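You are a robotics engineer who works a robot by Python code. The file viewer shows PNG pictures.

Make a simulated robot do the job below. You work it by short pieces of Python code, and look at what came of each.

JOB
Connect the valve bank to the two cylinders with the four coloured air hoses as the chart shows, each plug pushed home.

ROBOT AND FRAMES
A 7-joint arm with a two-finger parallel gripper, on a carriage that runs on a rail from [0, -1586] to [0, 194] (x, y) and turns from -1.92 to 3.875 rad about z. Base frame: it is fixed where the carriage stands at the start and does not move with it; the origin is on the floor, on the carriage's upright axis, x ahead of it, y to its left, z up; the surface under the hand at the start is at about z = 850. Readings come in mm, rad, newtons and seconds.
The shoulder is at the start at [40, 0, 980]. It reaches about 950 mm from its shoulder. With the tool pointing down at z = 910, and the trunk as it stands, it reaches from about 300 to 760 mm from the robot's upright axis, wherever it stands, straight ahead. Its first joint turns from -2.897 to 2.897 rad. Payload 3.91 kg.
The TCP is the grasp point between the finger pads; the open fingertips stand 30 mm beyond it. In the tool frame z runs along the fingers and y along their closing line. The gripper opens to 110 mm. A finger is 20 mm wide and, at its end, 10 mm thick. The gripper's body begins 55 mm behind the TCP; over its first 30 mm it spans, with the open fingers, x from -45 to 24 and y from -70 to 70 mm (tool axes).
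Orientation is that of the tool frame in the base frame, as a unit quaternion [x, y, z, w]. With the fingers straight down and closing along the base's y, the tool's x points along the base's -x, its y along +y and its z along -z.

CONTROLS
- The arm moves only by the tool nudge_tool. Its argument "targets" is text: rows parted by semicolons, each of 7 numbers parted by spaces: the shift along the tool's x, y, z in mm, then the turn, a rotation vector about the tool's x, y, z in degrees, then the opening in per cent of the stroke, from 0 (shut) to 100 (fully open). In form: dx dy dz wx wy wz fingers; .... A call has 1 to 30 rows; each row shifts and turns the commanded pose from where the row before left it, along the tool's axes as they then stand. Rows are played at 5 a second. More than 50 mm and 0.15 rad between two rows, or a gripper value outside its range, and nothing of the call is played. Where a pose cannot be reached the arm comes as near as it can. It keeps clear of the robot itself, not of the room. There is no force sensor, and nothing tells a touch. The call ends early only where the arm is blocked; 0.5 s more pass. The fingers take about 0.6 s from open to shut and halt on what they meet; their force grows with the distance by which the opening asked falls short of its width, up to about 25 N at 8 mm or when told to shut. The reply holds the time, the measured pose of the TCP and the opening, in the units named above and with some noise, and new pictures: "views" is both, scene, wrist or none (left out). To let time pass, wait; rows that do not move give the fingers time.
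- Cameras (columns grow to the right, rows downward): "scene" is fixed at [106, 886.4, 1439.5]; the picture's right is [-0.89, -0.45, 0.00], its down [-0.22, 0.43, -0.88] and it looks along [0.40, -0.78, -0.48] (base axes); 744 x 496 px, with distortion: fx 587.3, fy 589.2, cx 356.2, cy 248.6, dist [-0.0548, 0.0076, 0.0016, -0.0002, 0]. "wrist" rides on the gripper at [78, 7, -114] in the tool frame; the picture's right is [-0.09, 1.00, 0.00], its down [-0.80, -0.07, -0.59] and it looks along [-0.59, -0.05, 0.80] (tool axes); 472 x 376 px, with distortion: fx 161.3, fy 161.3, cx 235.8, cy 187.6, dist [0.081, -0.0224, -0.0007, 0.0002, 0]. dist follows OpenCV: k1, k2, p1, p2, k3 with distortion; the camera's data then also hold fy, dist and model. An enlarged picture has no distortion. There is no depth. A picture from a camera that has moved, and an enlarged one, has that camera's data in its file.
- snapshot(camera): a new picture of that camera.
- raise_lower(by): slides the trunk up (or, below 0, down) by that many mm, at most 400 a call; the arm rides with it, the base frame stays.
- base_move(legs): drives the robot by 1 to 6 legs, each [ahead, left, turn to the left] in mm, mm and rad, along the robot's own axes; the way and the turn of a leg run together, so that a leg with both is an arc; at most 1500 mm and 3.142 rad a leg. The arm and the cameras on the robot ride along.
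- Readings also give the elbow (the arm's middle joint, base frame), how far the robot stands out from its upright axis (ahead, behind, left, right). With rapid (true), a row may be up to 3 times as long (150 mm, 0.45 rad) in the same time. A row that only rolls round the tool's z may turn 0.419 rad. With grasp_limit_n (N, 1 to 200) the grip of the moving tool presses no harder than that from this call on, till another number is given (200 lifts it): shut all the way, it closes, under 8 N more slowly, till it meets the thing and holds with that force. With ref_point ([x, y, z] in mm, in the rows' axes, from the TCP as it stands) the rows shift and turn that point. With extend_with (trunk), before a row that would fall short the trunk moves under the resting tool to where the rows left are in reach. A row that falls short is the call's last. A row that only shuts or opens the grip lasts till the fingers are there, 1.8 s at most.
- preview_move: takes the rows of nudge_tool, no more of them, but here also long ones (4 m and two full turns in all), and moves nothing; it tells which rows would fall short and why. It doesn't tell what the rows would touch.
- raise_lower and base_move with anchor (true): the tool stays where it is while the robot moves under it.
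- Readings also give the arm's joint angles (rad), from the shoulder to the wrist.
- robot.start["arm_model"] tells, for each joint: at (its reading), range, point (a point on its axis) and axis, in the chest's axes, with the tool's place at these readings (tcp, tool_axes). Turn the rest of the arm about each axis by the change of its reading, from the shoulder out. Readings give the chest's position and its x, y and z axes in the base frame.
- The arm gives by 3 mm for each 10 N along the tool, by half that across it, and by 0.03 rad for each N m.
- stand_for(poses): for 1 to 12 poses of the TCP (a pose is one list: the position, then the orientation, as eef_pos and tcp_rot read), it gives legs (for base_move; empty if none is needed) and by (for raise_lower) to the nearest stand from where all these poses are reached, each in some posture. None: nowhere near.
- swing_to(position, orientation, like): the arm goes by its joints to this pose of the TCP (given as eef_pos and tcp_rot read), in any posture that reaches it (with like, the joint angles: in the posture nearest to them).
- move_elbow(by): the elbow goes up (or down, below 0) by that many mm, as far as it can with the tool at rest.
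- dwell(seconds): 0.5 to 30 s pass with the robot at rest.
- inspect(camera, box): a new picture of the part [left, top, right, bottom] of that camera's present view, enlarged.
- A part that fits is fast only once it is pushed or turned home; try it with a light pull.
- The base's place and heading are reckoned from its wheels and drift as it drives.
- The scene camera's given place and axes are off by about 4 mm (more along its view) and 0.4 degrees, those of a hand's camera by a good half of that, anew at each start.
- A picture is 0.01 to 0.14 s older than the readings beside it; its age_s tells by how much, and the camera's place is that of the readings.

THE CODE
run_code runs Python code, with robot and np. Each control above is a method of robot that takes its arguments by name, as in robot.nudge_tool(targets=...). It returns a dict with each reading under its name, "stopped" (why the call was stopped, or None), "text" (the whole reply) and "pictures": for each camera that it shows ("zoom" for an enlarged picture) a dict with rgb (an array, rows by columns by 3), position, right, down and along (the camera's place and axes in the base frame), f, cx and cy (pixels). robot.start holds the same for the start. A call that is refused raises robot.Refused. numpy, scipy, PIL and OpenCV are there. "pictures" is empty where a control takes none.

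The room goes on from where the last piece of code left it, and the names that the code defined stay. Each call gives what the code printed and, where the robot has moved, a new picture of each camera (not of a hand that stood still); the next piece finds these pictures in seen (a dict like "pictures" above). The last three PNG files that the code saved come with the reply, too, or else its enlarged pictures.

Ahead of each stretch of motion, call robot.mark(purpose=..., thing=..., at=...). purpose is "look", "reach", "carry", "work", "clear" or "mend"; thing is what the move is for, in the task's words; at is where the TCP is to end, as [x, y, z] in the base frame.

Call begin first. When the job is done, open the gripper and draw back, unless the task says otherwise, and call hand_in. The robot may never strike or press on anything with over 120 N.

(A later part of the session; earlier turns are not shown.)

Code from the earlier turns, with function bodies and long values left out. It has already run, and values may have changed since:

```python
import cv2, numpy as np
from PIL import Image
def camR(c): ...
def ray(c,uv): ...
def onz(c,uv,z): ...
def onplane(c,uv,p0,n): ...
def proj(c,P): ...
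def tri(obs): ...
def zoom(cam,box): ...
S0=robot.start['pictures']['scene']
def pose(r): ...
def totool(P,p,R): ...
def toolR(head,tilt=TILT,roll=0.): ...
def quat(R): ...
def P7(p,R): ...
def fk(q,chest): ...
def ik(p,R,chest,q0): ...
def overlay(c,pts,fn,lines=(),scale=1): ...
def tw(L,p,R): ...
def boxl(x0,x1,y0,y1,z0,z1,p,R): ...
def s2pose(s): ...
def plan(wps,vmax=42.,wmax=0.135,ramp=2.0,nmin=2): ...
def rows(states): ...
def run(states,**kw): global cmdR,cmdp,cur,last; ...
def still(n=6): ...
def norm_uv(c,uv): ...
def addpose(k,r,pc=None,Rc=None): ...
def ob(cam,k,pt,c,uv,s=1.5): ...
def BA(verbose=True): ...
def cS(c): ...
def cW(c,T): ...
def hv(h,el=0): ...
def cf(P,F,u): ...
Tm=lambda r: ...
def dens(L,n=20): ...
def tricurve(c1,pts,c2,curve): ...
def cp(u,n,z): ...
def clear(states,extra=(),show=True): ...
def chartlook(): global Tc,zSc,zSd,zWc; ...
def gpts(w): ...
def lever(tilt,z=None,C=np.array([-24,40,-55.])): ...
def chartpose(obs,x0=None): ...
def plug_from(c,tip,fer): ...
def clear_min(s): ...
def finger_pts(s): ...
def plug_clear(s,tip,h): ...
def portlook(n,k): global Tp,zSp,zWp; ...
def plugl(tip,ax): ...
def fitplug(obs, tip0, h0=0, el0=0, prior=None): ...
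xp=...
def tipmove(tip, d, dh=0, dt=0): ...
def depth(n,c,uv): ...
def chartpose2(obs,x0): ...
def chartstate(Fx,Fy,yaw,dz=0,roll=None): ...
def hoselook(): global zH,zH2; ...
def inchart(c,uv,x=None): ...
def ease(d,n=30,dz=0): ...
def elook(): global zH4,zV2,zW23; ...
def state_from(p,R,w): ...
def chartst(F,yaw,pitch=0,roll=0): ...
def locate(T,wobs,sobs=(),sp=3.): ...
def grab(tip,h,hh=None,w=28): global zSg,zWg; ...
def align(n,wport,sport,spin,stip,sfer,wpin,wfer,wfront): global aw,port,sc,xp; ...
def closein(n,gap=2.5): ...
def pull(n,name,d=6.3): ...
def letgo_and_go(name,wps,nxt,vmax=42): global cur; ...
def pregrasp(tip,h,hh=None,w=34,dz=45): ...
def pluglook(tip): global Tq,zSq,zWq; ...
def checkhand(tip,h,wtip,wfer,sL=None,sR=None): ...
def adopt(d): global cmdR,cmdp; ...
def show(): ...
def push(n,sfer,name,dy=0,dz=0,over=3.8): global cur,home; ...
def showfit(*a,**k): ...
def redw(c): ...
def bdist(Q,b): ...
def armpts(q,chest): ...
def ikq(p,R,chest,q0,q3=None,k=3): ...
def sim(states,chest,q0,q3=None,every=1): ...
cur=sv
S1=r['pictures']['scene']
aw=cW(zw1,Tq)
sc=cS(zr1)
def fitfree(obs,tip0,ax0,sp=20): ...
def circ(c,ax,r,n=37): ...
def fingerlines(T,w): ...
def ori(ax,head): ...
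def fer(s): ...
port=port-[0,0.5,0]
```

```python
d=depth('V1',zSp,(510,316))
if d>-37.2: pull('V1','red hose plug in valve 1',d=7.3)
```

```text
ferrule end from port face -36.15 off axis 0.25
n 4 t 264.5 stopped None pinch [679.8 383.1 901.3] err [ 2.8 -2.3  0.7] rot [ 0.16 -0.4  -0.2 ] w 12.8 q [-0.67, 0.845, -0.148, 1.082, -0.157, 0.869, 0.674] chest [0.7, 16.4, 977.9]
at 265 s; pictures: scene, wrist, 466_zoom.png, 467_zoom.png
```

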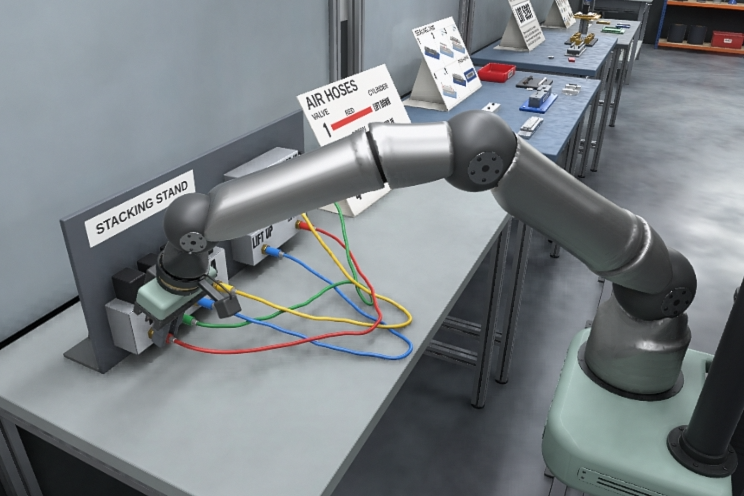

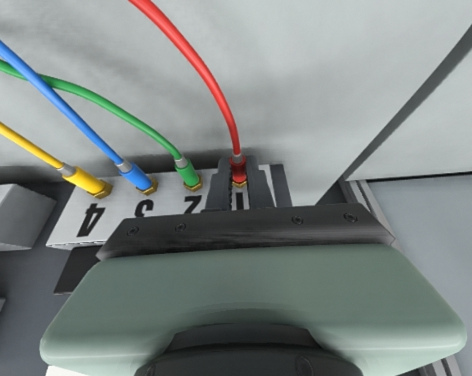

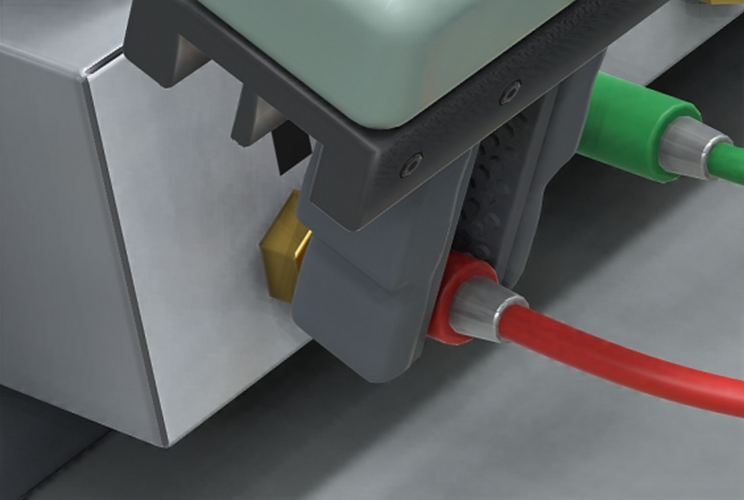

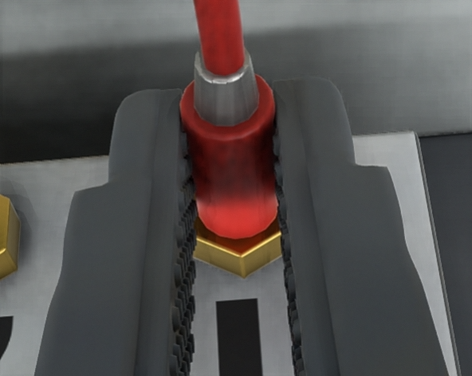

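```python
depth('V1',zSp,(512,319))
wz=[[655,384,947,2,24,0,27],[560,365,1030,4,18,0,60],[400,280,1120,6,6,0,90]]
print(proj(cS(S0),[[400,280,1120],[400,280,1300]]))
robot.mark(purpose='clear',thing='red hose plug in valve 1',at=list(s2pose(np.array(wz[-1],float))[0]))
s=cur.copy();s[0]+=2.2;s[6]=27;run([s,s])
st=plan(wz);clear(st);pv=robot.preview_move(targets=rows(st))['text'];print(pv[:200])
if 'every row' in pv:
    run(st)
    zA=zoom('scene',[135,265,255,345]);zB=zoom('scene',[225,160,375,260])
```

```text
ferrule end from port face -36.75 off axis 0.59
[[364.22 216.67]
 [365.91  71.57]]
n 2 t 265.2 stopped None pinch [680.1 384.4 902.3] err [ 1.  -0.9  1.8] rot [-0.2  -0.07 -0.16] w 27.0 q [-0.668, 0.852, -0.147, 1.072, -0.157, 0.881, 0.67] chest [0.5, 16.4, 977.9]
{'rail': (43.2, 0), 'table': (125.1, 0), 'body': (49.3, 0), 'bump': (24.6, 0), 'fingers': (7.9, 0), 'cam': (127.7, 0), 'flange': (58.4, 0), 'wrist': (92.9, 0)}
every row is in reach
n 12 t 268.0 stopped None pinch [ 399.   279.9 1121.8] err [-1.1 -0.1  1.8] rot [ 0.06 -0.31 -0.26] w 89.5 q [-0.721, 0.07, -0.063, 1.614, -0.056, 1.365, 0.567] chest [0.4, 16.4, 977.9]
at 268 s; pictures: scene, wrist, 472_zoom.png, 473_zoom.png
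```

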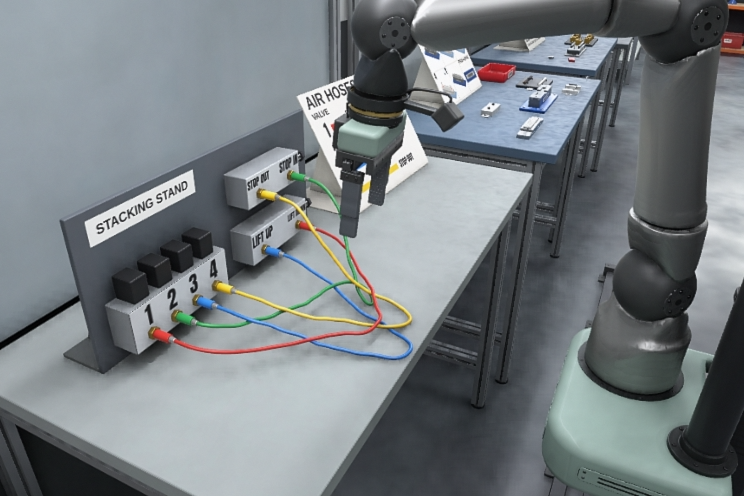

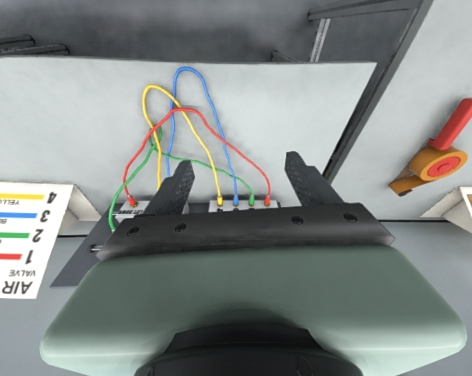

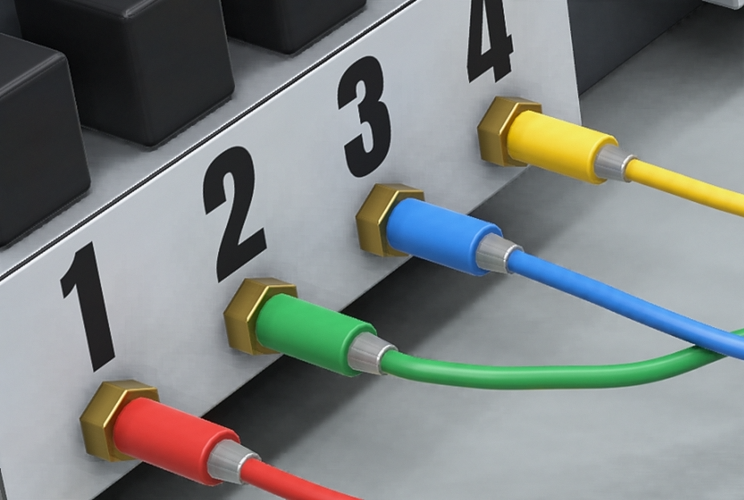

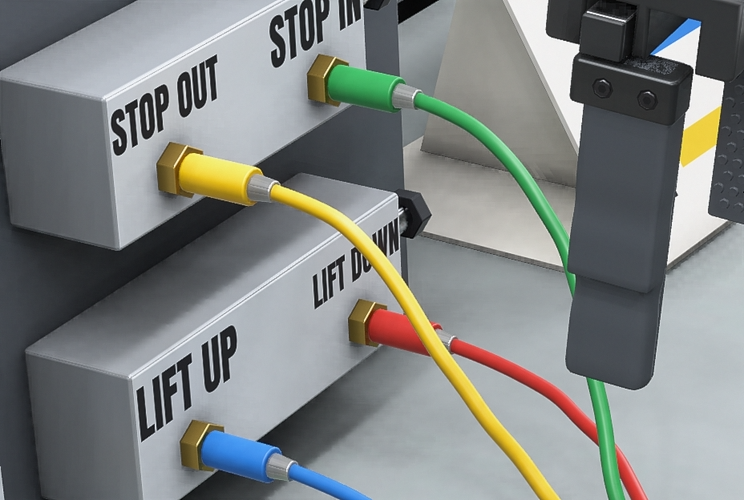

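```python
for n,c,uv in [('V1',zA,(249,469)),('V2',zA,(386,360)),('V3',zA,(513,259)),('V4',zA,(630,168)),('SO',zB,(274,191)),('SI',zB,(416,99)),('LU',zB,(290,471)),('LD',zB,(451,344))]:
    print(n,end=' ');depth(n,c,uv)
a=robot.start['pictures']['scene']['rgb'];Image.fromarray(np.hstack([a[50:240,280:450],S1['rgb'][50:240,280:450]])).resize((1360,760),Image.LANCZOS).save('/tmp/a.png')
Image.fromarray(np.hstack([a[200:380,50:260],seen['scene']['rgb'][200:380,50:260]])).resize((1260,540),Image.LANCZOS).save('/tmp/b.png')
```

```text
V1 ferrule end from port face -36.74 off axis 0.73
V2 ferrule end from port face -36.39 off axis 0.73
V3 ferrule end from port face -36.31 off axis 0.36
V4 ferrule end from port face -36.4 off axis 0.47
SO ferrule end from port face -36.2 off axis 0.43
SI ferrule end from port face -35.83 off axis 0.4
LU ferrule end from port face -35.52 off axis 1.07
LD ferrule end from port face -35.86 off axis 0.25
at 268 s; pictures: a.png, b.png
```

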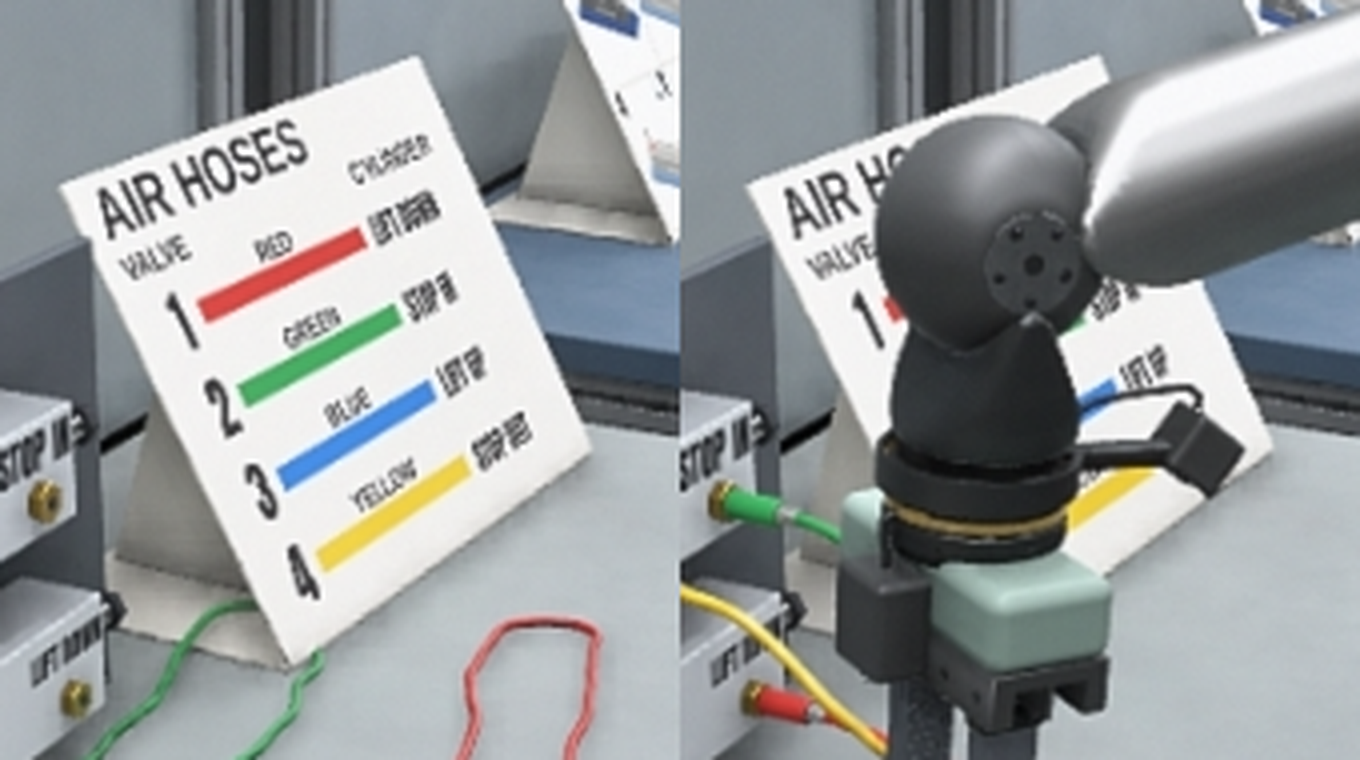

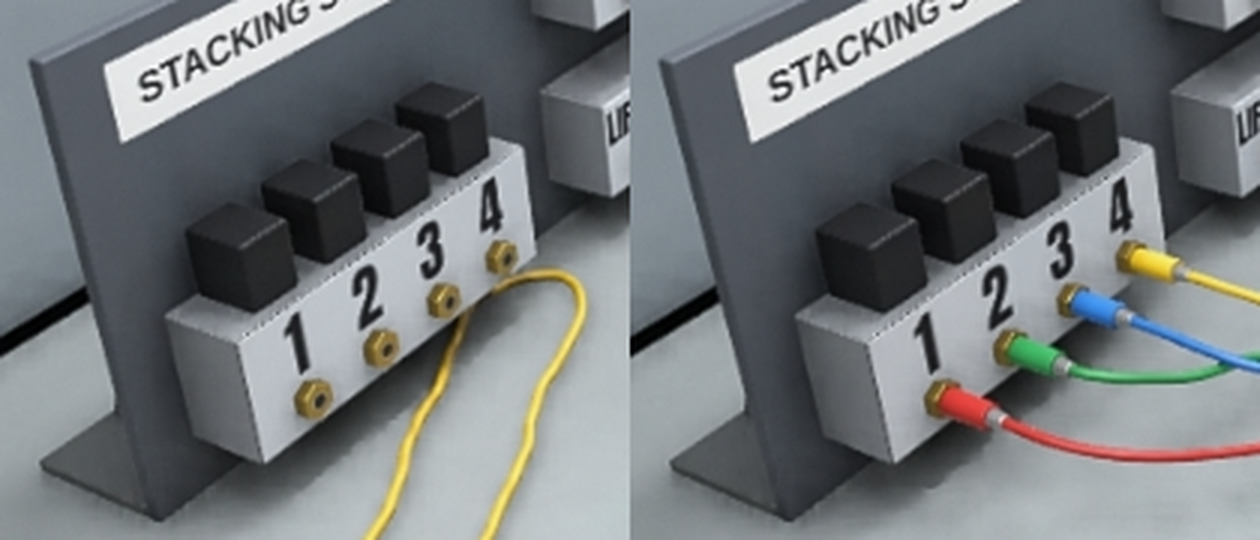

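Request:
hand_in()

```text
Handed in.
```

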